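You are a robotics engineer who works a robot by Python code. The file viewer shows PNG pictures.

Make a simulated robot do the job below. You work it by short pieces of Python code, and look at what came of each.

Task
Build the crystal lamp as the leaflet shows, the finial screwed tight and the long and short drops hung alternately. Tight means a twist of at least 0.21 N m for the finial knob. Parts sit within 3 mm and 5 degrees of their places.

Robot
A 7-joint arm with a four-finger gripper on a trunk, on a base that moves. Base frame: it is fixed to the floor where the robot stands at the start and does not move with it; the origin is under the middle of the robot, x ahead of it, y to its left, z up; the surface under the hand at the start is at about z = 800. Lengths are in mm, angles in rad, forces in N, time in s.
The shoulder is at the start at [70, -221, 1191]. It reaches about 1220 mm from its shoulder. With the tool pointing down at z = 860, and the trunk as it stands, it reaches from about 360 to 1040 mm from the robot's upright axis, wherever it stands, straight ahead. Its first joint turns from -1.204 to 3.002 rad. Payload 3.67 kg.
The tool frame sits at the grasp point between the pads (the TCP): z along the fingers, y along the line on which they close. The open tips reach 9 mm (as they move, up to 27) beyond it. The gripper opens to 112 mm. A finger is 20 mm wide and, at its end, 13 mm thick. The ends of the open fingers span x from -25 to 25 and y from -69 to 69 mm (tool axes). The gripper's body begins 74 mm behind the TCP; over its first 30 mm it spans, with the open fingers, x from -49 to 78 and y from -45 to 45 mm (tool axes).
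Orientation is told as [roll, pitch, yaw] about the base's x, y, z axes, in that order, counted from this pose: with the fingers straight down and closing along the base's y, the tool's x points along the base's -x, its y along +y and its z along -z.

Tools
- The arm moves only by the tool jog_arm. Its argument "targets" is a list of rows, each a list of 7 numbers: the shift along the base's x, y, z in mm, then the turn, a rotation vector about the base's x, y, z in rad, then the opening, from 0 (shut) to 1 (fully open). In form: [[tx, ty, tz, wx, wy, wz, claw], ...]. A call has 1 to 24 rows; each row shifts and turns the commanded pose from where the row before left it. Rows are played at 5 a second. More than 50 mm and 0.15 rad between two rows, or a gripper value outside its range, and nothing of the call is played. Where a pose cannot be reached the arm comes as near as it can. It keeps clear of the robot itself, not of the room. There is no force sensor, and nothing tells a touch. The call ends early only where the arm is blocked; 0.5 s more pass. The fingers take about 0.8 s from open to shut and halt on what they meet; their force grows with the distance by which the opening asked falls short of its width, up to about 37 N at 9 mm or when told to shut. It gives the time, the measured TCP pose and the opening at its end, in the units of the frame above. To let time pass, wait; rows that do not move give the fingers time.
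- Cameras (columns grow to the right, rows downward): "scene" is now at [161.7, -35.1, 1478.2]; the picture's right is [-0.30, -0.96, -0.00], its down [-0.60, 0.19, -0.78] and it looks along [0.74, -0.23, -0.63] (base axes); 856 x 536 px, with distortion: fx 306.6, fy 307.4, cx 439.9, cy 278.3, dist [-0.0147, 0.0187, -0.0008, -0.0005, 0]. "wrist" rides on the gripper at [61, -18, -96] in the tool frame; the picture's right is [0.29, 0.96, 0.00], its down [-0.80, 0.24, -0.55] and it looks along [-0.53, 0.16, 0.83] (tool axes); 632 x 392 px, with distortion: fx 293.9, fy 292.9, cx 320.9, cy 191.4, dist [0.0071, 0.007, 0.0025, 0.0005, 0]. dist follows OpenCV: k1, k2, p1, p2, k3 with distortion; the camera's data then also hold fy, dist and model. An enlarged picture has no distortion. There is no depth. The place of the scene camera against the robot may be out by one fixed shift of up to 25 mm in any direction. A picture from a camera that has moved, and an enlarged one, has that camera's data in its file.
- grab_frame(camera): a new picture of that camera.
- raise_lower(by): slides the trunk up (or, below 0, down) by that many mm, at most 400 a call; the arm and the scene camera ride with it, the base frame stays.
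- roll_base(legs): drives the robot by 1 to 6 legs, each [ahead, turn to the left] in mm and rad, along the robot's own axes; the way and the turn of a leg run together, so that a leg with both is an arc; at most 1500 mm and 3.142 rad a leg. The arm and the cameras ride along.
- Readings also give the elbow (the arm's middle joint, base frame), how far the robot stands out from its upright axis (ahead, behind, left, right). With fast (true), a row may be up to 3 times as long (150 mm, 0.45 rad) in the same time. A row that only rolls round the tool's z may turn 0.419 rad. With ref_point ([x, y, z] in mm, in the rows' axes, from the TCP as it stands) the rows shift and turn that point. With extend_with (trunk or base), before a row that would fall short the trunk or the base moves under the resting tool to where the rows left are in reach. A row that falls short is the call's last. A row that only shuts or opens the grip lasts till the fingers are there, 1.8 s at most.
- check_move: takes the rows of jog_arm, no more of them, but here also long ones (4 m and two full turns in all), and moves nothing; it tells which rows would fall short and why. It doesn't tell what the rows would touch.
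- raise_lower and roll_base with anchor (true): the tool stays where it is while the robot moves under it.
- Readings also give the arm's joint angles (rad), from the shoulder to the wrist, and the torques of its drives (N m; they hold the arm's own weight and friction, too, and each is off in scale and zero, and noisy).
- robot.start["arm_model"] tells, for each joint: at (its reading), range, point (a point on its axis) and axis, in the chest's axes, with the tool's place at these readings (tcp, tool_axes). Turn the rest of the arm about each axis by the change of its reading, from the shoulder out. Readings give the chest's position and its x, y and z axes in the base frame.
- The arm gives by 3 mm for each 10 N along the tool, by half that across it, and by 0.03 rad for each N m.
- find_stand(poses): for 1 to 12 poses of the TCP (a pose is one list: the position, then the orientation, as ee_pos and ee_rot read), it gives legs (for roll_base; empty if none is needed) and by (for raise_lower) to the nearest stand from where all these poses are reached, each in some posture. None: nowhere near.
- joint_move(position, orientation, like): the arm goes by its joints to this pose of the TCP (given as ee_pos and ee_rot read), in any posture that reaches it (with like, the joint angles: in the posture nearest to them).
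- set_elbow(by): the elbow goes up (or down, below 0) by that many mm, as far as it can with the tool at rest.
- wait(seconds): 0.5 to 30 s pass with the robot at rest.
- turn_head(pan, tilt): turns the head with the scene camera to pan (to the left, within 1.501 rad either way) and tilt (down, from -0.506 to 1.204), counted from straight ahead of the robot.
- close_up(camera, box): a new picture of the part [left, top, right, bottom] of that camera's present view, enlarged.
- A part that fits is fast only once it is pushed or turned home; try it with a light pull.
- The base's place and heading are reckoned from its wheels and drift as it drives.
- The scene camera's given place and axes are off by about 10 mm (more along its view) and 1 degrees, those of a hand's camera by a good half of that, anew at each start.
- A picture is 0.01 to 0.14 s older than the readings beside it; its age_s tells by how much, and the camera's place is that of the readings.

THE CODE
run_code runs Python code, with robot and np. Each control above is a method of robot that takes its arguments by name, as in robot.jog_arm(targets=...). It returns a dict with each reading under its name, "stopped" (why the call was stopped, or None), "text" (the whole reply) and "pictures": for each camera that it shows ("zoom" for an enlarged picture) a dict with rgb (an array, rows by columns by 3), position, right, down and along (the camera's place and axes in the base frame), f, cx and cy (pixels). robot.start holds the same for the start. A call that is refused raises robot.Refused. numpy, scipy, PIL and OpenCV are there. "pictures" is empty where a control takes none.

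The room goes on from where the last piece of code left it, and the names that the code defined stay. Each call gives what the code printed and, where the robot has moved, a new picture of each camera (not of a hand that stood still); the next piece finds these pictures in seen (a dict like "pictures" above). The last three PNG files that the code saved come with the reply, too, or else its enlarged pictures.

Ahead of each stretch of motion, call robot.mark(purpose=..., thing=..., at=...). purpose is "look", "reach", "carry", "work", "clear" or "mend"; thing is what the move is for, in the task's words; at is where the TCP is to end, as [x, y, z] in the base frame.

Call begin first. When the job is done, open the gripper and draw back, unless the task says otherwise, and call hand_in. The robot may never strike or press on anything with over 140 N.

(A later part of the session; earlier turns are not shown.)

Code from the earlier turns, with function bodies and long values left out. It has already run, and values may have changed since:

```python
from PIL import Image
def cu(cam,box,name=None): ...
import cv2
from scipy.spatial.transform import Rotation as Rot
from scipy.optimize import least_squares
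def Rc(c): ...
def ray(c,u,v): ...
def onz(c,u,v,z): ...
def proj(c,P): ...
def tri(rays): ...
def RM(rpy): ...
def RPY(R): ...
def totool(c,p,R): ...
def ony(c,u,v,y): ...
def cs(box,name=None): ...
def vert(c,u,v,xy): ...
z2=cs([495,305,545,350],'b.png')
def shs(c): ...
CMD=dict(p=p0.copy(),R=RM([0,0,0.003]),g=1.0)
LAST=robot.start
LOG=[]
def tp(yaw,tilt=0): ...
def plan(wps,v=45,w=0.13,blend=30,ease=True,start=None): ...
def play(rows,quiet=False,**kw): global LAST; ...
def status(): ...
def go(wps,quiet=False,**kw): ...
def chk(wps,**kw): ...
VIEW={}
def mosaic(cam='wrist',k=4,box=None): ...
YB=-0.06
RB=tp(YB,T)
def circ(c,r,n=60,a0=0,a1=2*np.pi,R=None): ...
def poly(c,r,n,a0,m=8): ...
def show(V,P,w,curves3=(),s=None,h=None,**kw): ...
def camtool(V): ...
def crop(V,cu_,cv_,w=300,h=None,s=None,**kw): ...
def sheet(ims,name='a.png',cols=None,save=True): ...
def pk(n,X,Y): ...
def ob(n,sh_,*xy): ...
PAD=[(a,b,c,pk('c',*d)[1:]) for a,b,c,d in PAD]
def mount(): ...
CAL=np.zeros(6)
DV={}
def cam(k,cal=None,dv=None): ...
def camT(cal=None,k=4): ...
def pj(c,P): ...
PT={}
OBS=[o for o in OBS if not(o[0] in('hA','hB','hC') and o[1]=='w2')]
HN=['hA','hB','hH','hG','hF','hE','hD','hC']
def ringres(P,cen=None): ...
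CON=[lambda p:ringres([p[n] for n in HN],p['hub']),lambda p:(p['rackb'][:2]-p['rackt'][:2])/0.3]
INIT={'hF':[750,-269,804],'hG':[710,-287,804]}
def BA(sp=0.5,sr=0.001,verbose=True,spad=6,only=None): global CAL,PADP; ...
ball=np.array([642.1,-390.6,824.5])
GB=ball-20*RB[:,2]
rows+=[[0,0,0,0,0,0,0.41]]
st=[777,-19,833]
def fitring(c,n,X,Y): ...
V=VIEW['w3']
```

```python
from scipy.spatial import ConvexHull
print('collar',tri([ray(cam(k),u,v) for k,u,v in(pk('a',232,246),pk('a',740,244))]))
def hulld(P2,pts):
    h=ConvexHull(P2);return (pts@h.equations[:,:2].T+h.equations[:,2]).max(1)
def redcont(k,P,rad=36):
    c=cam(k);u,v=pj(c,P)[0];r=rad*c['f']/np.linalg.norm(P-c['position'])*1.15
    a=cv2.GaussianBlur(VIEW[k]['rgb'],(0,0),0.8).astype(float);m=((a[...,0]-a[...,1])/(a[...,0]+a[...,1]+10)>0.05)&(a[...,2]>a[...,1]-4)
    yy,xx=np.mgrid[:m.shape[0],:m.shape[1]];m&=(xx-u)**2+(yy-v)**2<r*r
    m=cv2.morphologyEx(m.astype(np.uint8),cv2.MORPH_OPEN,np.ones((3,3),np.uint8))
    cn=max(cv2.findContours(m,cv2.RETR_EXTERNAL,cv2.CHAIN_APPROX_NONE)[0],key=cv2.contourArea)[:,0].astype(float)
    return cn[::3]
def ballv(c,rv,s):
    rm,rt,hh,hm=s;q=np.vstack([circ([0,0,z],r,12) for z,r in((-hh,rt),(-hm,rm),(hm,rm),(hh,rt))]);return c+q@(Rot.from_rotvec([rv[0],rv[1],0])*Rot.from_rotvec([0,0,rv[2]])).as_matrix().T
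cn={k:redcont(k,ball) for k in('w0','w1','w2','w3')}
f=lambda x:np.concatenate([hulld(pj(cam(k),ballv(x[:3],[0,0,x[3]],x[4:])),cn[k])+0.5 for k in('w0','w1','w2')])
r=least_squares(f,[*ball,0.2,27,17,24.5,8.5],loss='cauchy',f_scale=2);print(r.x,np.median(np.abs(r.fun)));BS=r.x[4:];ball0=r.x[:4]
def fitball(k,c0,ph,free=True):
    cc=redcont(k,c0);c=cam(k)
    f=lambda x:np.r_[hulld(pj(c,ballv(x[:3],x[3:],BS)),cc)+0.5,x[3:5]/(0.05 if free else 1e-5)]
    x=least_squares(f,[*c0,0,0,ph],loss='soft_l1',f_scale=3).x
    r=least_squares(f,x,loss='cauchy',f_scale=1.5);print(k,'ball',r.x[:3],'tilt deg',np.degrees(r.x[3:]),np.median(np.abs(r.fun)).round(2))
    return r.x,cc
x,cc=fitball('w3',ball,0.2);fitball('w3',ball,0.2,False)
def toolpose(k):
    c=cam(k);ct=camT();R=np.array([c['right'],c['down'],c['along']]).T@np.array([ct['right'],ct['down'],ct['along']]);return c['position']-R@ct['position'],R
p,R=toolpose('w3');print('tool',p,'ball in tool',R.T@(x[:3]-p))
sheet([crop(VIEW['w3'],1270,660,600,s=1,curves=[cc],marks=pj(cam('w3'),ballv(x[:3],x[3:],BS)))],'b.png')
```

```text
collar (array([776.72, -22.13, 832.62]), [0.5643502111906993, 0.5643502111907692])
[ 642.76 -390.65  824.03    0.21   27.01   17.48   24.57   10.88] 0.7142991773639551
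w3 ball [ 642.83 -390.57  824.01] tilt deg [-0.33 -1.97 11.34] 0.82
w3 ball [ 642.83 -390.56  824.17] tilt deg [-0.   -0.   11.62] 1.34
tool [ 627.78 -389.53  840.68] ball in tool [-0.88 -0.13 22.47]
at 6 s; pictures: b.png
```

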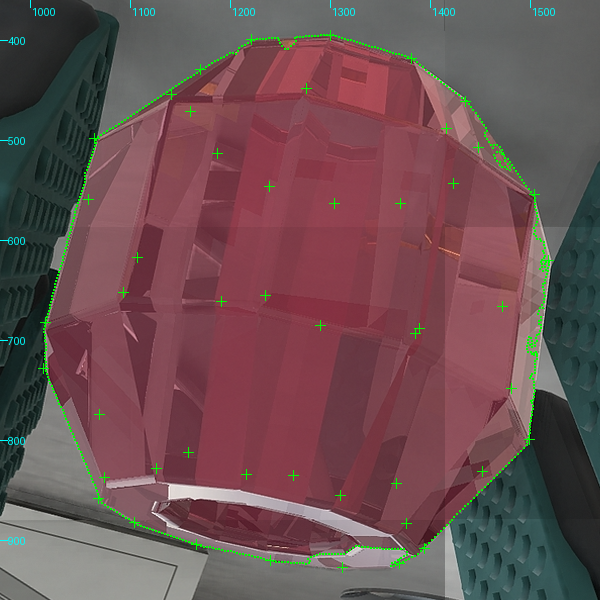

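```python
BT=np.array([-0.9,-0.1,22.0])
stem=np.array([776.7,-22.1])
robot.mark(purpose='carry',thing='red crystal ball onto the stem',at=(np.r_[stem,857.5]-RB@BT).tolist())
rows=[[0,0,4,0,0,0,0.41],[0,0,10,0,0,0,0.41]]
st_=dict(CMD);st_['p']=CMD['p']+[0,0,14]
rows+=plan([(st_['p']+[4,4,50],RB,None),(np.array([755,-125,1095])-RB@BT,RB,None)],start=st_,v=40)
play(rows)
VIEW['w4']=mosaic();camtool(VIEW['w4'])
Image.fromarray(VIEW['w4']['rgb']).resize((1264,784),Image.LANCZOS).save('a.png')
```

```text
t 9.0 pos [740.0, -123.1, 1112.6] cmd [ 740.2  -124.01 1111.27] err [-0.2   0.91  1.33] roterr [0.0008, 0.0011, -0.0054] w 45.8
  q [2.773, -0.236, 0.087, 2.136, 0.044, 0.065, 0.255] tau [30.05, 7.62, -5.4, -12.25, -0.5, 1.07, -0.07] chest [0.3, -0.4, 1191.3]
cam in cmd frame [ 60.17 -16.56 -98.04] in read frame [ 60.85 -18.01 -96.74]
at 9 s; pictures: scene, wrist, a.png
```

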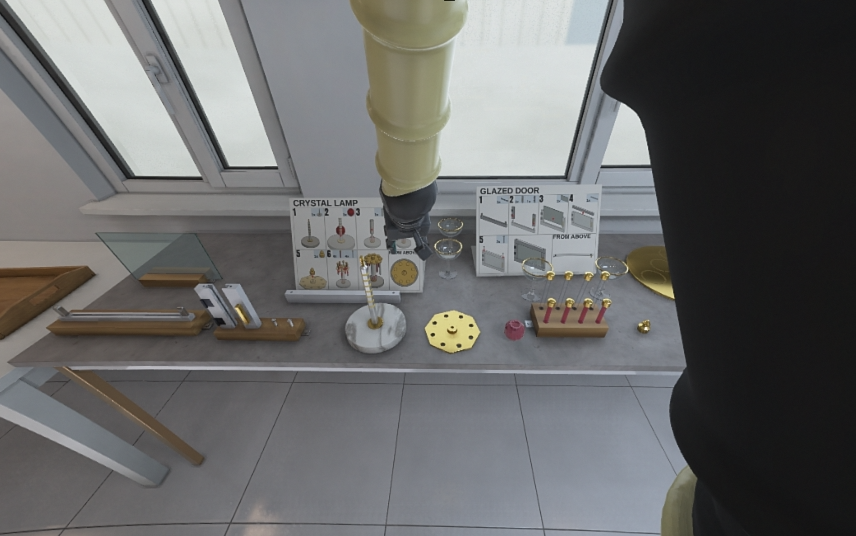

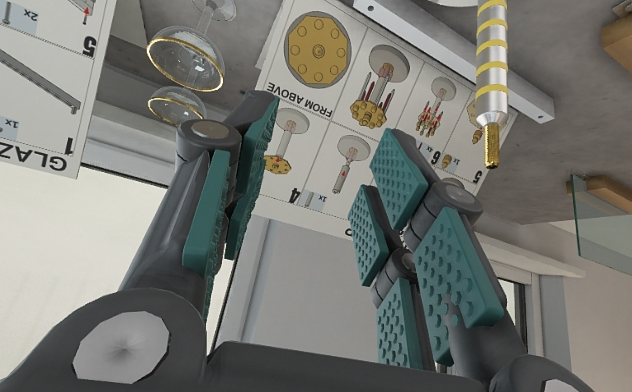

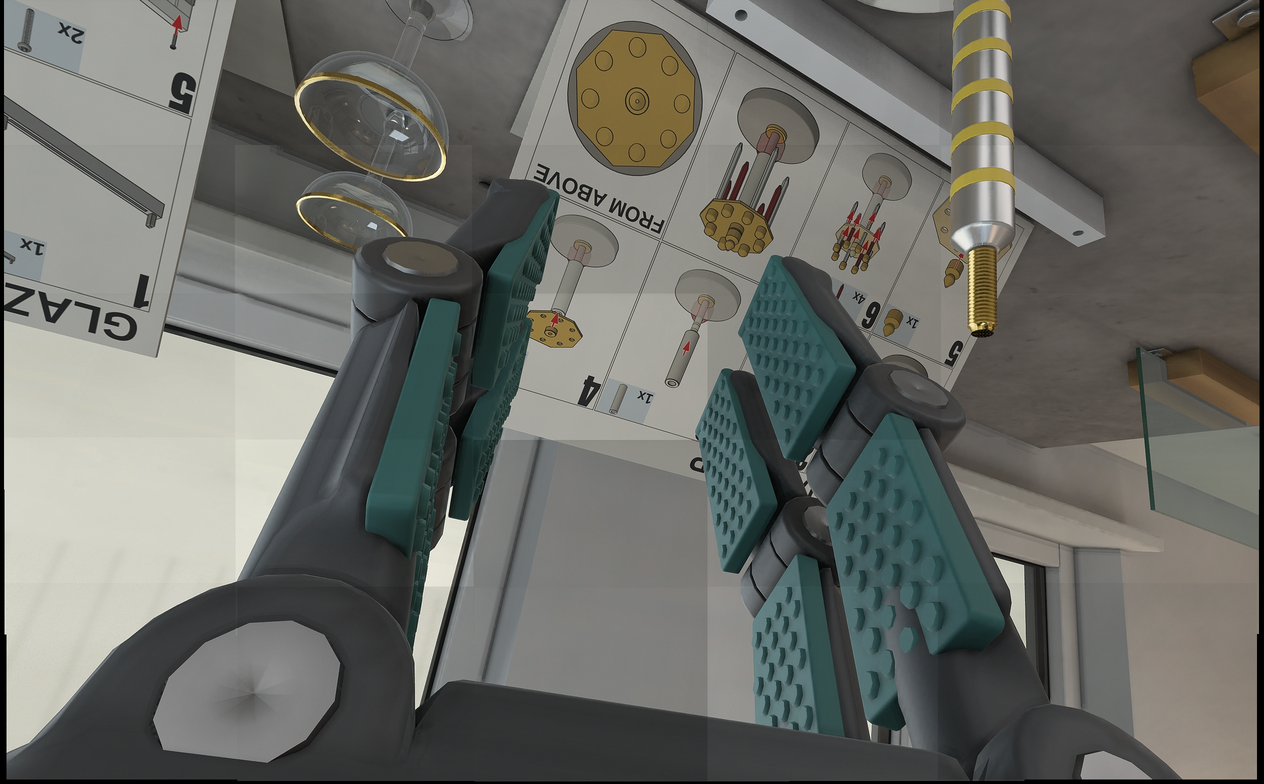

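```python
z2n=cs([495,305,545,350],'b.png')
a=np.hstack([z2['rgb'][100:480,200:600],z2n['rgb'][100:480,200:600]]);Image.fromarray(a).save('a.png')
print(z2['position'],z2n['position'],z2['along'],z2n['along'])
print(LOG[-1]['width'],LOG[-2]['width'])
```

```text
[ 162.2  -18.6 1478.2] [ 162.3  -18.3 1478.6] [ 0.74 -0.23 -0.63] [ 0.74 -0.23 -0.63]
45.8 52.5
at 9 s; pictures: b.png, a.png
```

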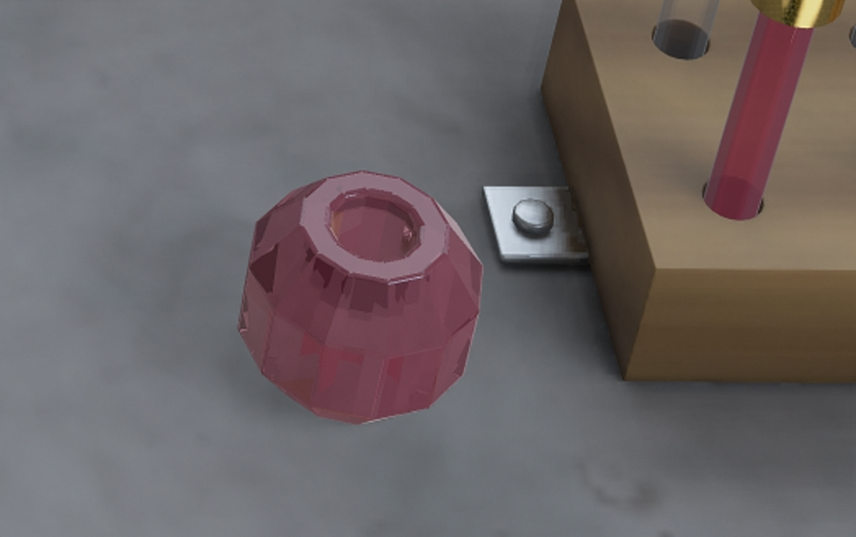

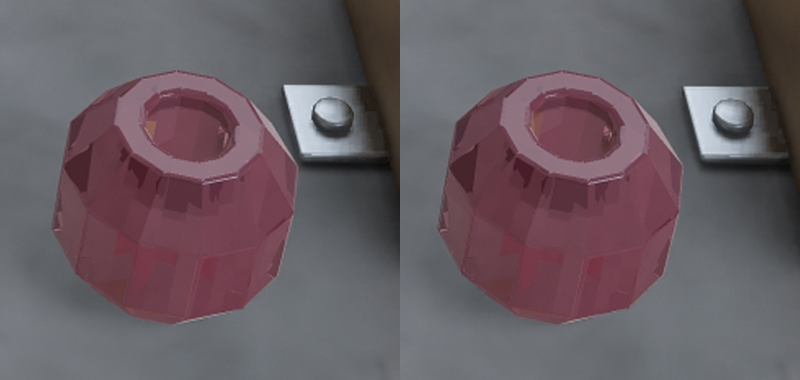

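```python
for k,w,L in(('w3',52.5,[(790,261),(758,340),(820,466),(862,375),(752,376),(745,577),(782,510)]),('w4',45.8,[(775,256),(738,331),(795,459),(843,368),(722,370),(696,432),(728,571),(765,503)])):
    print(k,[ony(camT(),2*u,2*v,w/2+1)[[0,2]].round(1).tolist() for u,v in L])
for k,w,L in(('w3',52.5,[(543,190),(473,385),(446,516)]),('w4',45.8,[(559,194),(493,388),(465,518)])):
    print(k,[ony(camT(),2*u,2*v,-w/2-1)[[0,2]].round(1).tolist() for u,v in L])
print(onz(z2n,376,226,849)-onz(z2,390,225,849))
V=VIEW['w4'];sheet([crop(V,1965,560,300,s=2.5),crop(V,1270,200,500,s=1.5)],'a.png')
cs([370,170,450,280],'b.png');
```

```text
w3 [[24.6, 25.6], [5.8, 23.3], [9.7, -24.3], [25.4, -21.4], [-0.3, 17.3], [-20.6, -22.0], [-3.3, -21.3]]
w4 [[24.6, 26.2], [4.1, 29.0], [8.7, -22.5], [25.8, -21.6], [-6.8, 28.3], [-26.2, 27.6], [-20.5, -21.5], [-2.8, -21.1]]
w3 [[21.4, 35.7], [7.4, -21.0], [-14.8, -26.7]]
w4 [[20.6, 38.8], [10.8, -25.3], [-10.4, -30.3]]
[1.06 3.17 0.  ]
at 9 s; pictures: a.png, b.png
```

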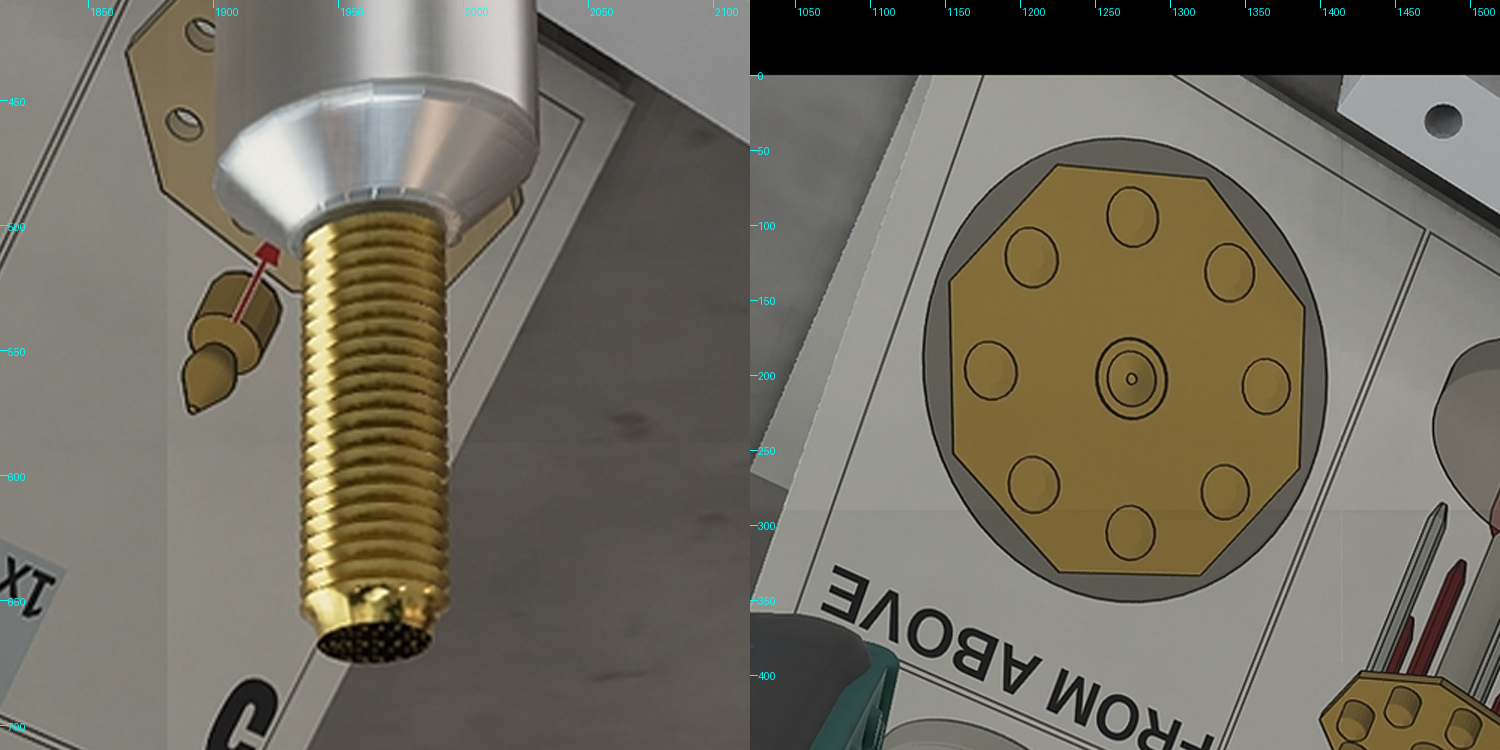

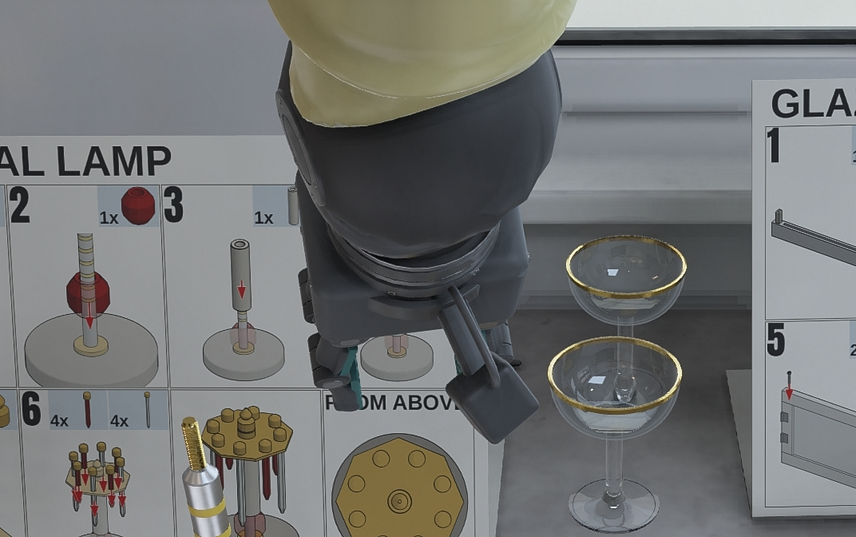

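```python
ob('studtop','a',(376,641));ob('ldot','a',(1132,379));ob('barh','a',(1443,121))
OBS+=[('ldot','w0',1365.8,1133.3),('barh','w0',1492.5,1035),('ls2','w4',348,94,2.)]
OBS+=[('collar','w0',1720.5,906,2.),('collar','w1',2312.5,911.5)]
T2=np.radians(50);RB=tp(YB,T2);BT=np.array([14,0,11.])
ball=np.array([643.9,-387.4,824.3]);GB=ball-RB@BT
print(GB,chk([(GB+[15,60,140],RB,1),(GB+[-8,0,55],RB,1),(GB,RB,1),(GB+[0,0,80],RB,1),(np.r_[stem,1100]-RB@BT,RB,1),(np.r_[stem,857]-RB@BT,RB,1)]))
robot.mark(purpose='mend',thing='red crystal ball, deeper grip after it slipped',at=GB.tolist())
go([(GB+[0,10,120],RB,0.62),(GB+[-8,0,45],RB,0.62)])
VIEW['w5']=mosaic(box=(170,0,470,290));camtool(VIEW['w5'])
x,cc=fitball('w5',ball,0.2,False)
```

```text
[ 644.47 -387.43  842.1 ] every row is in reach
t 11.7 pos [634.0, -387.1, 887.6] cmd [ 636.47 -387.43  887.1 ] err [-2.47  0.33  0.5 ] roterr [-0.0013, -0.0003, -0.0045] w 69.2
  q [2.328, 0.237, -0.271, 2.351, -0.311, 0.932, 0.028] tau [34.8, -11.27, -2.9, -2.13, -0.4, 1.18, 0.0] chest [0.2, -0.7, 1190.9]
cam in cmd frame [ 59.91 -16.54 -98.79] in read frame [ 58.63 -17.26 -96.5 ]
w5 ball [ 645.14 -386.84  824.98] tilt deg [ -0.    -0.   -17.71] 1.25
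at 12 s; pictures: scene, wrist, 192_zoom.png, 193_zoom.png, 194_zoom.png
```

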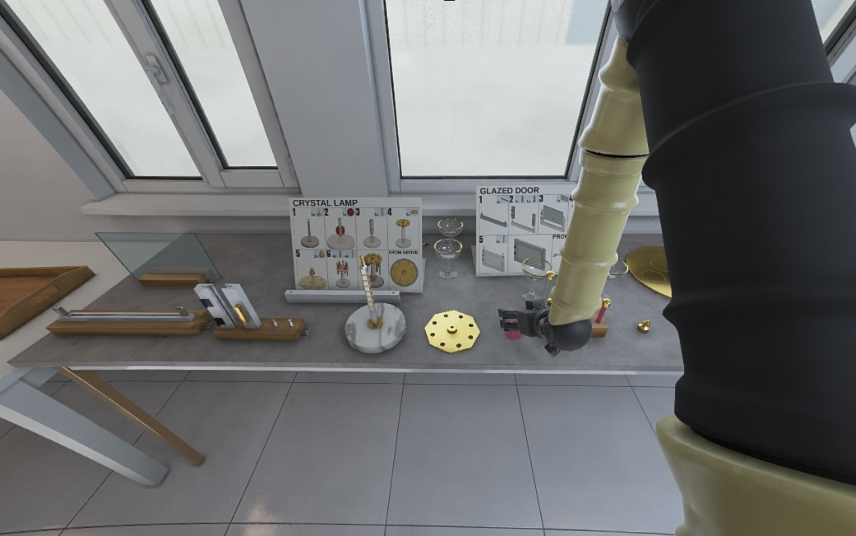

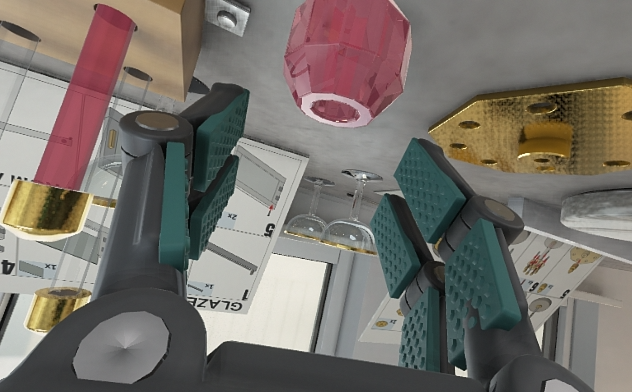

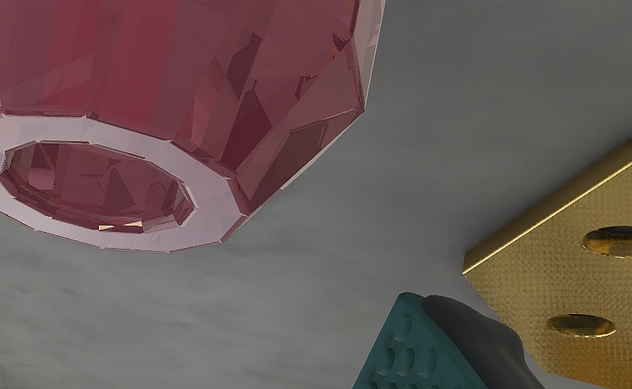

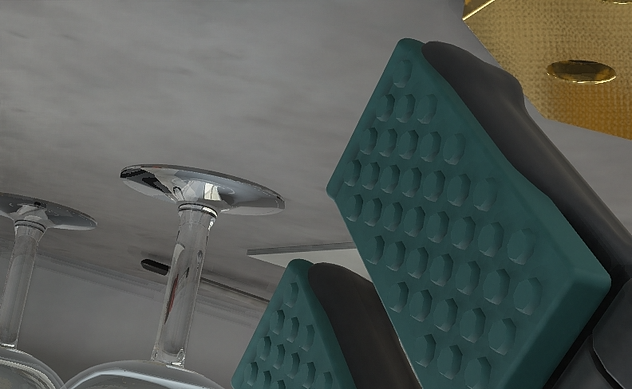

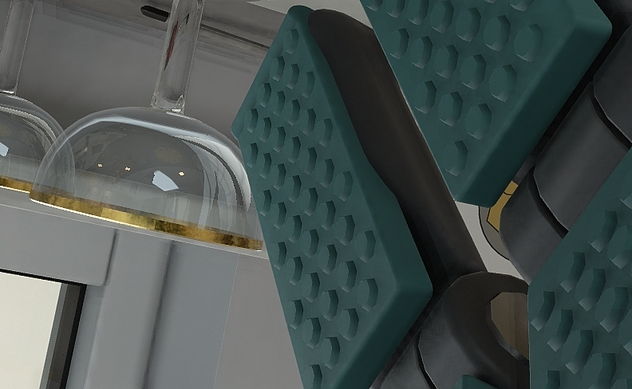

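```python
ball=np.array([644.6,-387.1,824.3]);GB=ball-RB@BT+[0.8,0,-0.5]
rows=plan([(GB,RB,0.58)],v=18)
rows+=[[0,0,0,0,0,0,0.40]]
play(rows)
VIEW['w6']=mosaic(box=(220,30,430,260))
x,cc=fitball('w6',ball,0.2,False);p,R=toolpose('w6');print('ball in tool',R.T@(x[:3]-p))
if 49<LAST['width']<55:
    robot.mark(purpose='carry',thing='red crystal ball onto the stem',at=(np.r_[stem,857.5]-RB@BT).tolist())
    play([[0,0,5,0,0,0,0.4],[0,0,10,0,0,0,0.4],[0,0,10,0,0,0,0.4]])
    VIEW['w7']=mosaic(box=(220,30,430,260))
    x,cc=fitball('w7',ball+[0,0,25],0.2,False);p,R=toolpose('w7');print('ball in tool',R.T@(x[:3]-p))
    sheet([show(cam('w6'),ball,720,s=0.8),show(cam('w7'),x[:3],720,s=0.8)],'a.png')
```

```text
t 13.7 pos [644.1, -386.1, 843.1] cmd [ 645.97 -387.13  841.6 ] err [-1.87  1.03  1.5 ] roterr [0.0013, -0.0004, -0.0045] w 51.8
  q [2.22, 0.25, -0.239, 2.293, -0.291, 0.977, 0.019] tau [36.53, -9.42, -3.68, -0.75, -0.41, 1.23, 0.02] chest [0.2, -0.6, 1190.9]
w6 ball [ 644.6  -386.87  825.56] tilt deg [-0.   -0.   11.19] 1.37
ball in tool [13.88 -0.15 11.89]
t 14.8 pos [645.0, -387.2, 868.0] cmd [ 645.97 -387.13  866.6 ] err [-0.97 -0.07  1.4 ] roterr [0.0008, 0.0026, -0.0062] w 51.8
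  q [2.279, 0.244, -0.255, 2.314, -0.302, 0.941, 0.026] tau [36.35, -10.38, -2.59, -2.4, -0.45, 1.67, -0.07] chest [0.5, -0.9, 1190.9]
w7 ball [ 645.94 -386.81  847.82] tilt deg [-0.   -0.   11.75] 1.53
ball in tool [13.89 -0.13 11.98]
at 15 s; pictures: scene, wrist, a.png
```

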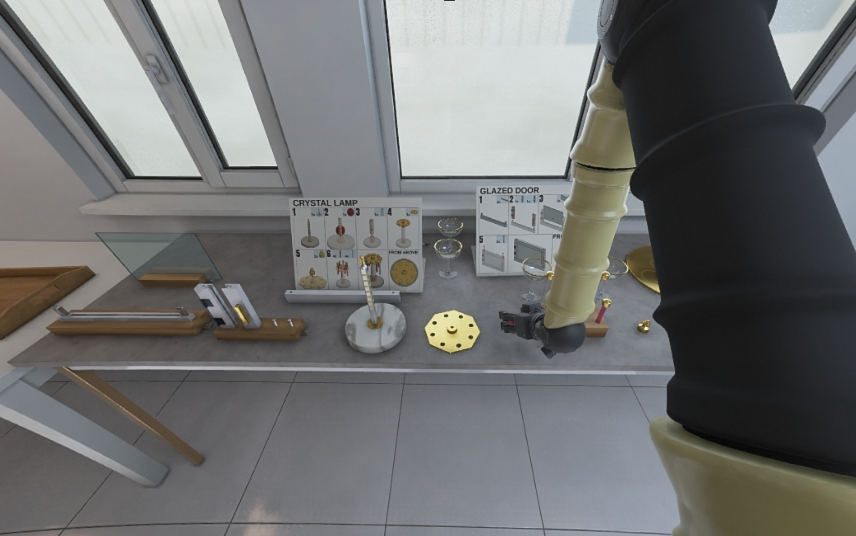

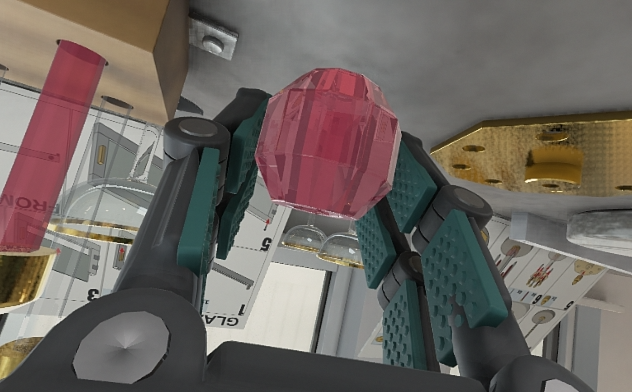

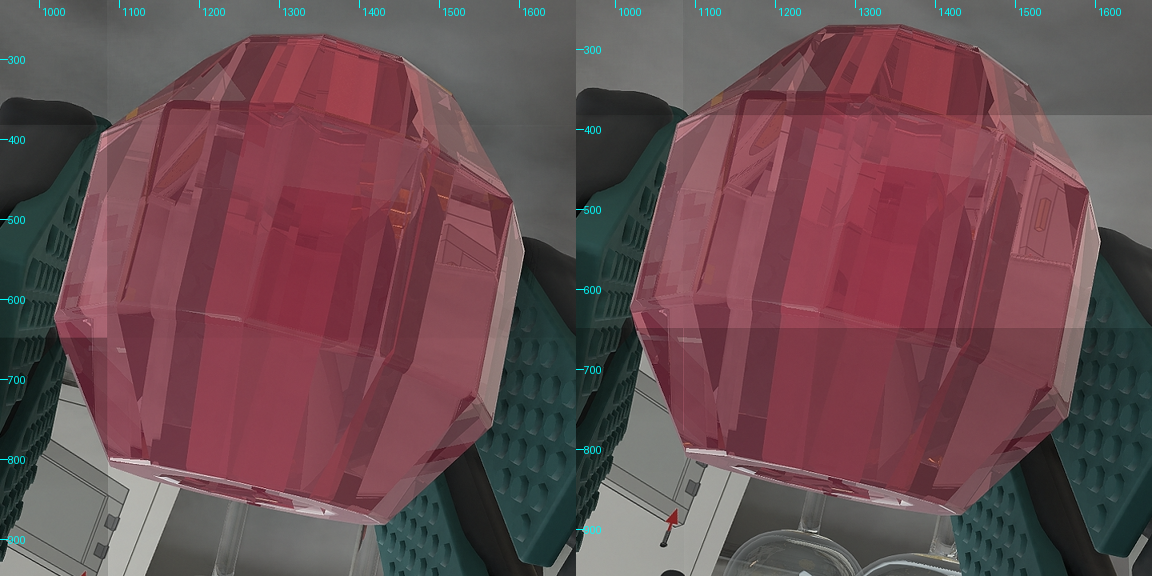

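```python
BT=np.array([13.9,-0.14,11.9])
BA(sp=0.8,only=['collar','ldot','hub'])
o=[o for o in OBS if o[0]=='studtop'][0];s_=vert(cam('w4'),o[2],o[3],PT['collar']);print('stud top',s_)
stem=s_[:2].copy();ZS=s_[2]
tgt=np.r_[stem,ZS+24.6+12]-RB@BT
go([(CMD['p']+[5,10,70],RB,None),(tgt+[-15,-75,6],RB,None),(tgt,RB,None)],v=42)
VIEW['w8']=mosaic()
x,cc=fitball('w8',tgt+RB@BT,0.2,False);p,R=toolpose('w8');print('ball in tool',R.T@(x[:3]-p))
Image.fromarray(VIEW['w8']['rgb']).resize((1264,784),Image.LANCZOS).save('a.png')
cs([330,200,420,290],'b.png');
```

```text
cal [ 0.41 -1.31  2.88] [0.68 0.17 0.35] pad [ 24.37   5.09  24.35   5.38  22.87 -21.77  35.99] rms 0.56 6.48 camT [ 59.87 -17.11 -94.24]
  w0 [-0.24  0.09  0.17] [ 0.01 -0.   -0.01]
  w1 [ 0.59 -0.06 -0.65] [-0.01  0.02 -0.01]
  w2 [-0.3   0.15  0.23] [ 0.03 -0.01  0.03]
  w4 [-0.01 -0.18  0.21] [-0.   -0.01 -0.01]
  hub [ 710.44 -228.23  816.18] 1.2
  ldot [ 939.31 -138.95  859.7 ] 0.4
  collar [778.2  -19.77 831.09] 2.0
stud top [ 778.8   -20.54 1058.98]
t 20.3 pos [780.3, -21.6, 1114.6] cmd [ 778.62  -20.39 1113.88] err [ 1.68 -1.21  0.72] roterr [0.0026, 0.0005, -0.0029] w 51.8
  q [2.566, 0.08, 0.52, 2.047, 1.094, 0.653, -0.963] tau [36.3, 3.49, 3.62, -13.01, -1.45, 0.79, 0.0] chest [0.4, -0.8, 1191.0]
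w8 ball [ 780.42  -21.98 1098.01] tilt deg [ 0.   -0.   12.71] 1.08
ball in tool [13.6  -0.02 11.94]
at 20 s; pictures: scene, wrist, a.png, b.png
```

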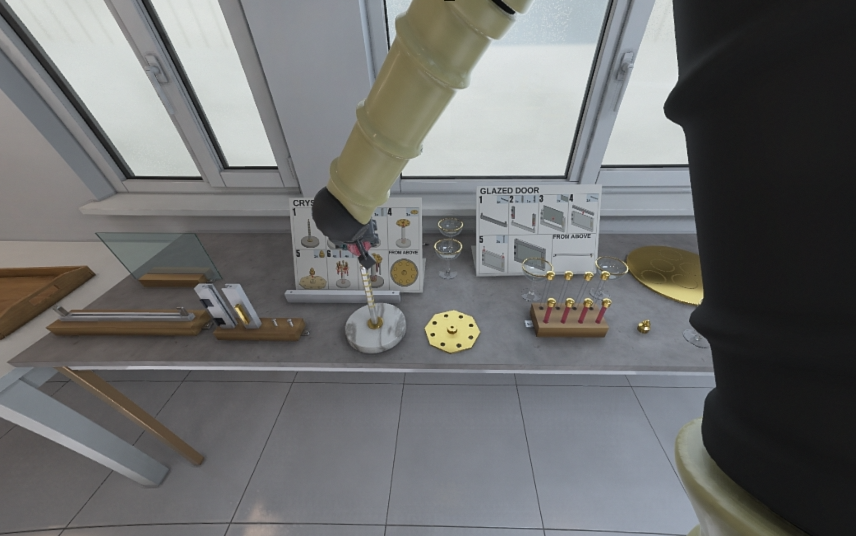

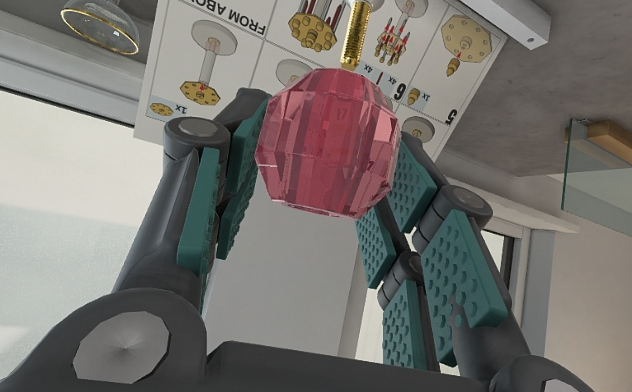

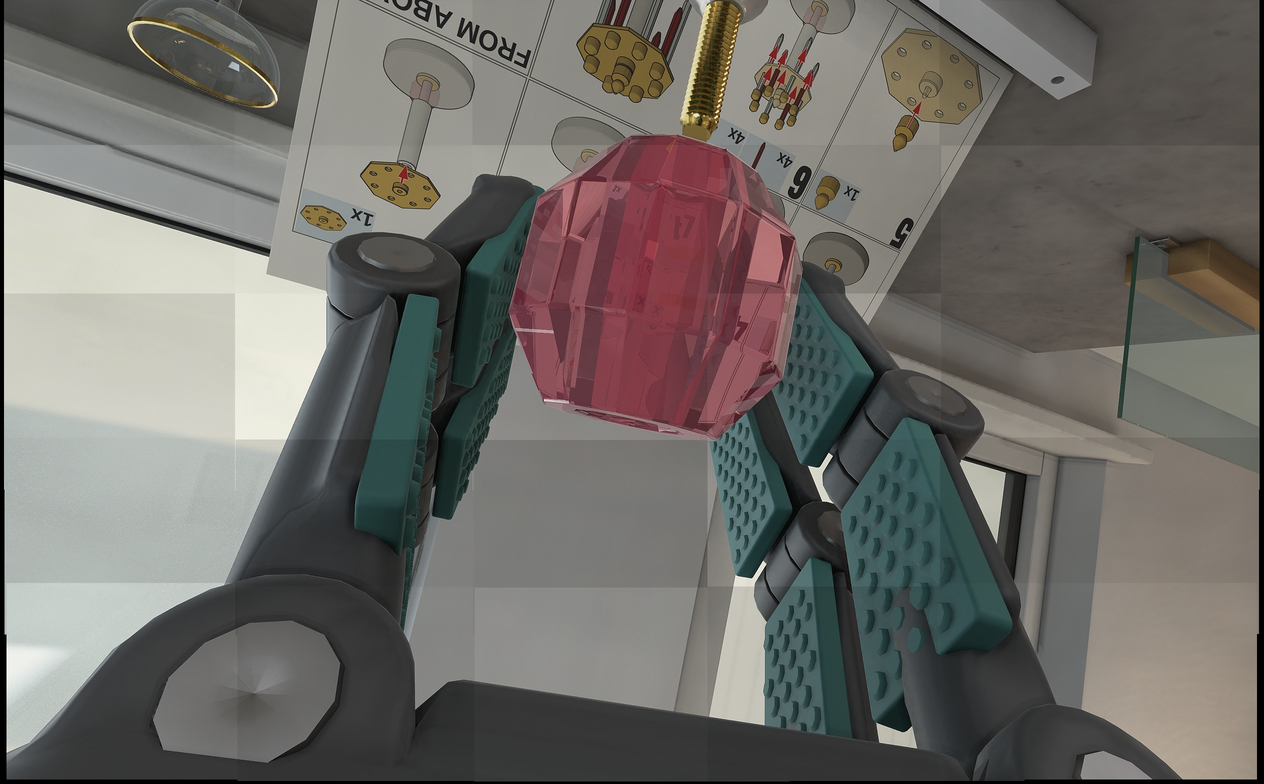

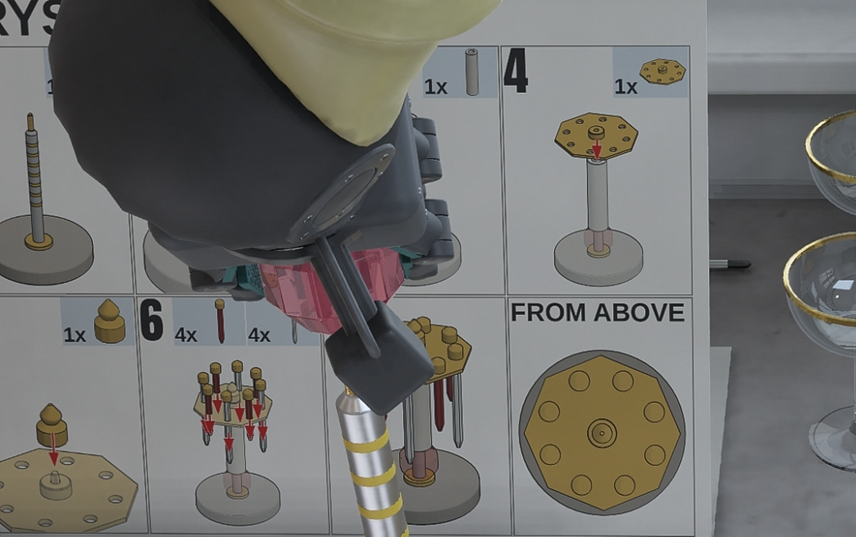

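```python
A,B=VIEW['w4'],VIEW['w8']
L4=[(1965,660),(2156,466),(1120,650),(1470,470),(1785,660),(2280,700)]
L8=[(1400,255),(2115,158),(810,370),(1245,165),(1650,400),(2272,480)]
sheet([crop(A,*p,150,s=1.66,gain=1.4) for p in L4]+[crop(B,*p,150,s=1.66,gain=1.4) for p in L8],'a.png',6)
```

```text
at 20 s; pictures: a.png
```

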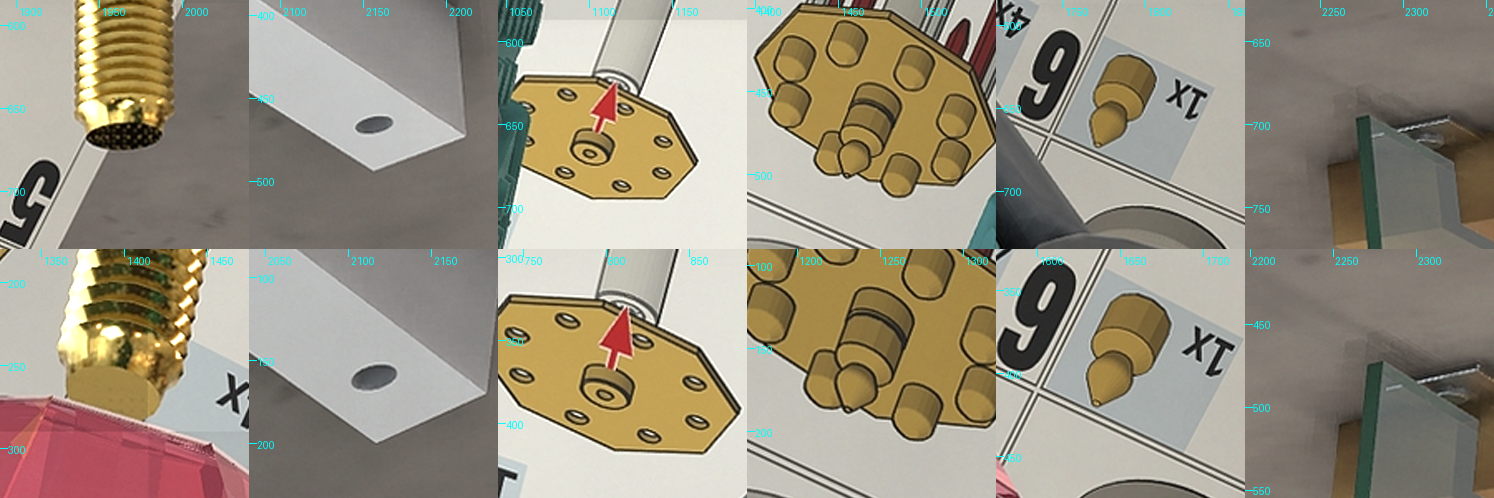

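```python
ob('studtop','a',(112,393));ob('barh2','a',(374,125),(374,377));ob('l4','a',(590,153),(605,395));ob('l7','a',(848,176),(848,411));ob('l5','a',(1098,145),(1096,403));ob('gl','a',(1357,117),(1367,364))
OBS[:]=[o if o[0]!='collar' else (*o[:4],3.) for o in OBS]
CON.append(lambda p:(p['studtop'][:2]-p['collar'][:2])/0.3)
BA(sp=0.8,sr=0.0015,only=['collar','studtop','hub'])
x,cc=fitball('w8',tgt+RB@BT,0.2,True);x,cc=fitball('w8',tgt+RB@BT,0.2,False);p,R=toolpose('w8');print('ball in tool',R.T@(x[:3]-p),'tool-cmd',p-CMD['p'])
s_=PT['studtop']
sheet([show(cam('w8'),x[:3]-[0,0,15],900,[circ(s_,3),circ(s_-[0,0,3],4),circ(s_-[0,0,29],4),np.r_[x[:2],0]+np.c_[np.zeros((60,2)),np.linspace(1020,1130,60)]],s=1,marks=pj(cam('w8'),ballv(x[:3],x[3:],BS)))],'a.png')
```

```text
cal [ 0.6  -0.64  1.5 ] [0.71 0.08 0.44] pad [ 24.47   5.1   24.44   5.4   21.9  -22.96  36.13] rms 0.51 6.49 camT [ 60.13 -16.99 -95.76]
  w0 [-0.45  0.25  0.19] [ 0.04  0.01 -0.02]
  w1 [ 0.76 -0.14 -0.46] [-0.03  0.01 -0.01]
  w2 [-0.1  -0.04  0.25] [ 0.03 -0.03  0.03]
  w4 [ 0.31 -0.14  1.32] [ 0.03 -0.03 -0.03]
  w8 [-0.47  0.08 -1.3 ] [-0.02  0.03  0.  ]
  hub [ 710.04 -228.36  817.27] 1.2
  studtop [ 777.67  -20.95 1061.68] 0.3
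  collar [777.67 -20.94 832.88] 1.7
w8 ball [ 776.91  -21.69 1096.62] tilt deg [ -2.81 -42.01   8.37] 4.98
w8 ball [ 778.62  -21.86 1097.39] tilt deg [ 0.   -0.   12.69] 1.05
ball in tool [13.87 -0.05 10.46] tool-cmd [ 0.89 -1.53  0.86]
at 20 s; pictures: a.png
```

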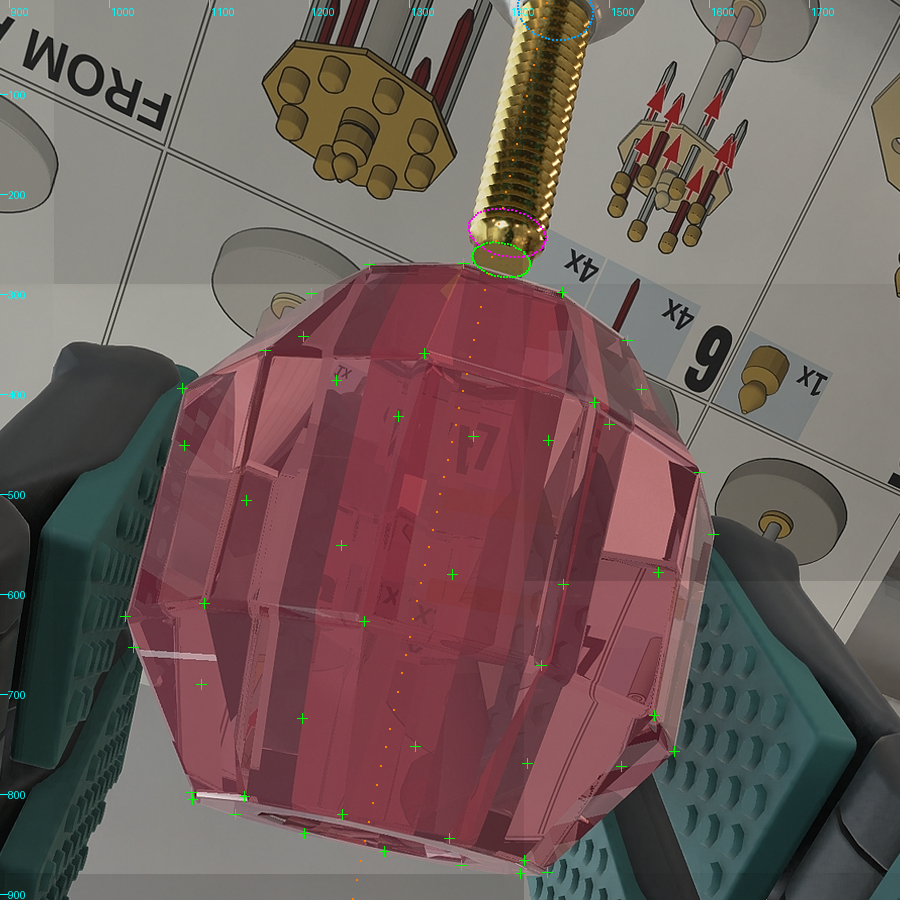

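```python
stem=PT['studtop'][:2].copy();ZS=PT['studtop'][2]
d=np.r_[stem-x[:2],-33]
go([(CMD['p']+[d[0],d[1],-8],RB,None),(CMD['p']+d,RB,None)],v=12,blend=3)
VIEW['w9']=mosaic(box=(230,0,430,240))
x,cc=fitball('w9',x[:3]+d,0.2,False);p,R=toolpose('w9');print('ball in tool',R.T@(x[:3]-p),'tool-cmd',p-CMD['p'])
def axis(xy,z0,z1,n=50):return np.c_[np.tile(xy[:2],(n,1)),np.linspace(z0,z1,n)]
sheet([crop(VIEW['w9'],1400,200,500,h=400,s=2,curves=[pj(cam('w9'),axis(x,1000,1070)),pj(cam('w9'),circ([*x[:2],ZS-35],9)),pj(cam('w9'),circ([*x[:2],ZS-50],9))])],'a.png')
```

```text
t 21.7 pos [775.6, -20.6, 1082.7] cmd [ 777.68  -19.48 1080.88] err [-2.08 -1.12  1.82] roterr [0.0013, 0.0006, -0.0025] w 51.8
  q [2.51, 0.077, 0.522, 2.059, 1.011, 0.693, -0.885] tau [38.05, 3.5, 3.94, -11.67, -1.3, 0.92, -0.09] chest [0.3, -0.5, 1191.0]
w9 ball [ 775.11  -20.03 1063.95] tilt deg [ 0.   -0.   12.72] 0.99
ball in tool [13.85 -0.05 10.47] tool-cmd [-1.7  -0.59  0.42]
at 22 s; pictures: scene, wrist, a.png
```

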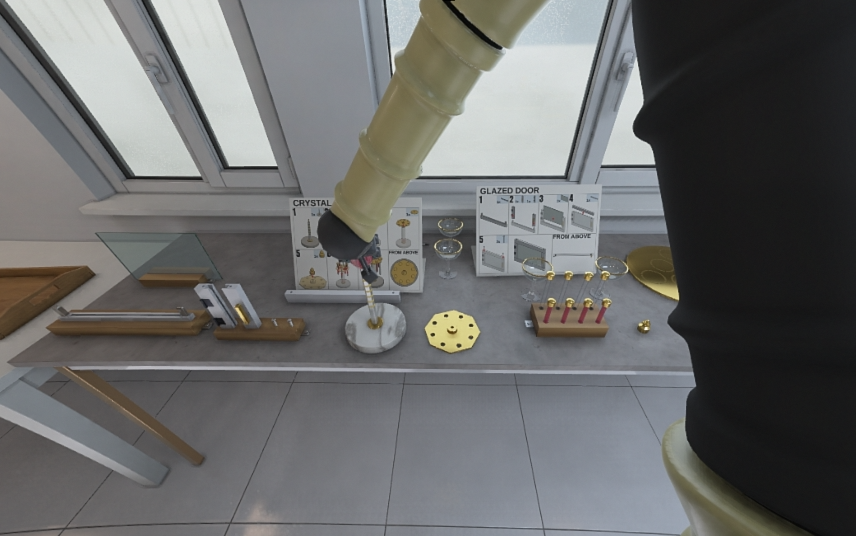

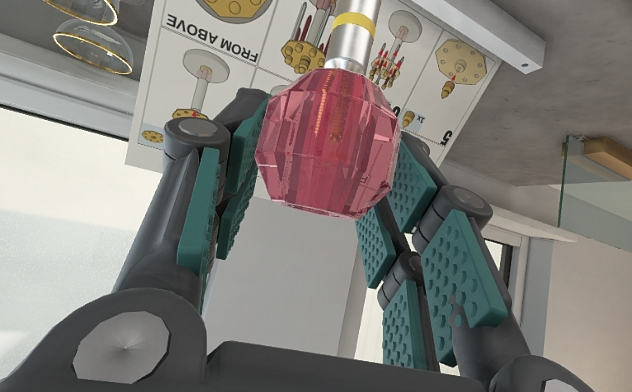

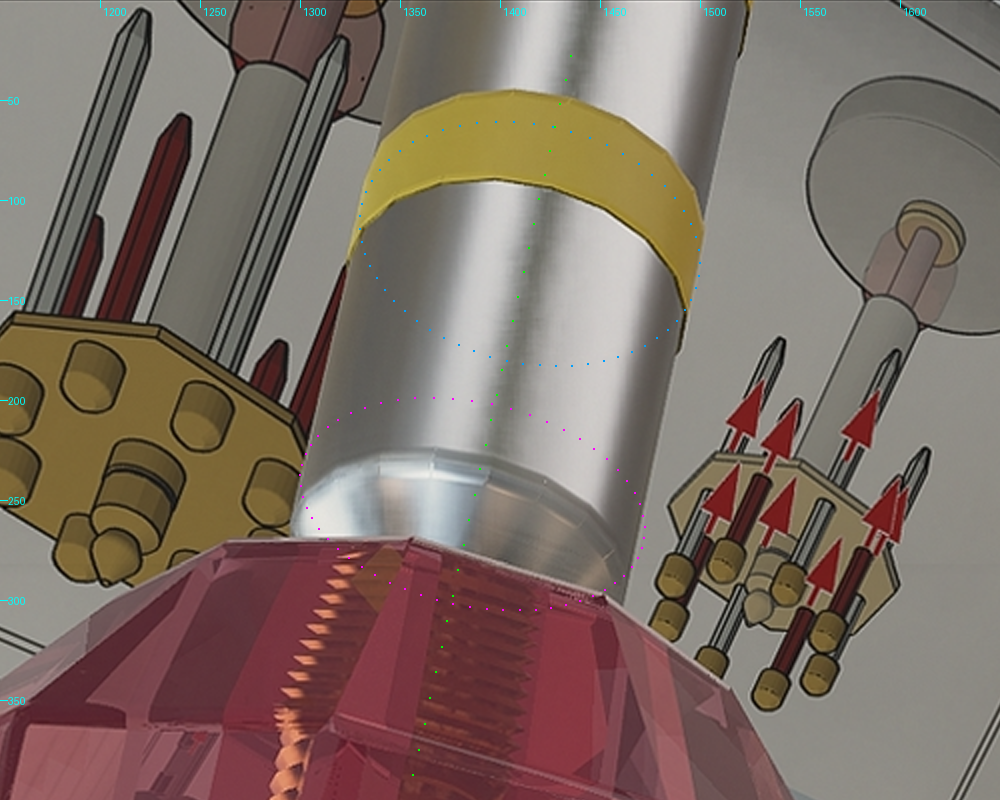

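```python
def track(dst,names=None,srcs=None,hw=22,sr=30,thr=0.85,verbose=False):
    cd=cam(dst);G=cv2.cvtColor(VIEW[dst]['rgb'],cv2.COLOR_RGB2GRAY);n_=0;out=[]
    for n in (names or list(PT)):
        if n in NOTRACK or any(o[0]==n and o[1]==dst for o in OBS):continue
        P=PT[n]
        if np.dot(P-cd['position'],cd['along'])<20:continue
        u,v=pj(cd,P)[0]
        if not(hw+sr<u<G.shape[1]-hw-sr and hw+sr<v<G.shape[0]-hw-sr):continue
        un=lambda a:a/np.linalg.norm(a)
        cand=[o for o in OBS if o[0]==n and o[1]!=dst and (srcs is None or o[1] in srcs)]
        if not cand:continue
        o=max(cand,key=lambda o:un(cam(o[1])['position']-P)@un(cd['position']-P));c=cam(o[1])
        nr=NORM.get(n,un(un(c['position']-P)+un(cd['position']-P)))
        ui,vi=int(round(u)),int(round(v));g=np.array([[-hw,-hw],[hw,-hw],[hw,hw],[-hw,hw]],float)
        X=[]
        for a,b in g+[u,v]:
            oo,dd=ray(cd,a,b);X.append(oo+dd*((P-oo)@nr)/(dd@nr))
        sp_=pj(c,np.array(X))-pj(c,P)[0]+np.array(o[2:4])
        H=cv2.getPerspectiveTransform((g+hw).astype(np.float32),sp_.astype(np.float32))
        Tm=cv2.warpPerspective(cv2.cvtColor(VIEW[o[1]]['rgb'],cv2.COLOR_RGB2GRAY),H,(2*hw+1,2*hw+1),flags=cv2.INTER_CUBIC|cv2.WARP_INVERSE_MAP)
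        Wn=G[vi-hw-sr:vi+hw+sr+1,ui-hw-sr:ui+hw+sr+1]
        if Wn.std()<2 or Tm.std()<2:continue
        m=cv2.matchTemplate(cv2.GaussianBlur(Wn,(0,0),1),cv2.GaussianBlur(Tm,(0,0),1),cv2.TM_CCOEFF_NORMED);j,i=np.unravel_index(m.argmax(),m.shape)
        if m.max()<thr or not(0<i<2*sr and 0<j<2*sr):continue
        dx=0.5*(m[j,i-1]-m[j,i+1])/(m[j,i-1]-2*m[j,i]+m[j,i+1]);dy=0.5*(m[j-1,i]-m[j+1,i])/(m[j-1,i]-2*m[j,i]+m[j+1,i])
        out.append((n,dst,ui+i-sr+dx,vi+j-sr+dy))
        if verbose:print(n,o[1],round(float(m.max()),2),np.array(out[-1][2:])-[u,v])
    return out
NOTRACK={'ballt','collar','studtop'};NORM={}
nl=np.cross(PT['l4']-PT['l5'],PT['ldot']-PT['l5']);nl/=np.linalg.norm(nl);print(nl,(PT['l7']-PT['l5'])@nl)
for n in('l4','l5','l7','ldot'):NORM[n]=nl
for n in HN+['hub','barh','barh2','brk']:NORM[n]=np.array([0,0,1.])
def locate(k,obs,sp=1.0,sr=0.0015,verbose=True):
    def f(dv):
        c=cam(k,dv=dv);return np.r_[np.ravel([(pj(c,PT[o[0]])[0]-o[2:4])/(o[4] if len(o)>4 else 1) for o in obs]),dv[:3]/sp,dv[3:]/sr]
    r=least_squares(f,np.zeros(6),loss='soft_l1',f_scale=1.5,x_scale=[1,1,1,.003,.003,.003]);DV[k]=r.x
    sd=np.sqrt(np.diag(np.linalg.inv(r.jac.T@r.jac)))
    if verbose:print(k,'n',len(obs),'dv',r.x[:3],np.degrees(r.x[3:]),'sd',sd[:3],'res',np.median(np.abs(r.fun[:-6])).round(2),np.abs(r.fun[:-6]).max().round(1))
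VIEW['w9']=mosaic(box=(100,0,632,240))
o9=track('w9',verbose=True);locate('w9',o9)
x,cc=fitball('w9',x[:3],0.2,False);p,R=toolpose('w9');print('tool-cmd',p-CMD['p'],'stem-ball',stem-x[:2])
sheet([crop(VIEW['w9'],1400,200,500,h=400,s=1.4,curves=[pj(cam('w9'),circ([*stem,ZS-33],9)),pj(cam('w9'),circ([*stem,ZS-55],9))])],'a.png')
```

```text
[ 0.83 -0.27 -0.49] -0.8554436197509059
barh2 w8 0.99 [ 3.62 -0.78]
gl w8 0.98 [ 1.84 -0.6 ]
w9 n 2 dv [ 0.38 -0.63  0.13] [-0.01 -0.02 -0.  ] sd [0.79 0.73 0.76] res 0.25 0.4
w9 ball [ 775.44  -20.57 1064.23] tilt deg [ 0.   -0.   -0.73] 1.95
tool-cmd [-1.31 -1.23  0.58] stem-ball [ 2.23 -0.39]
at 22 s; pictures: a.png
```

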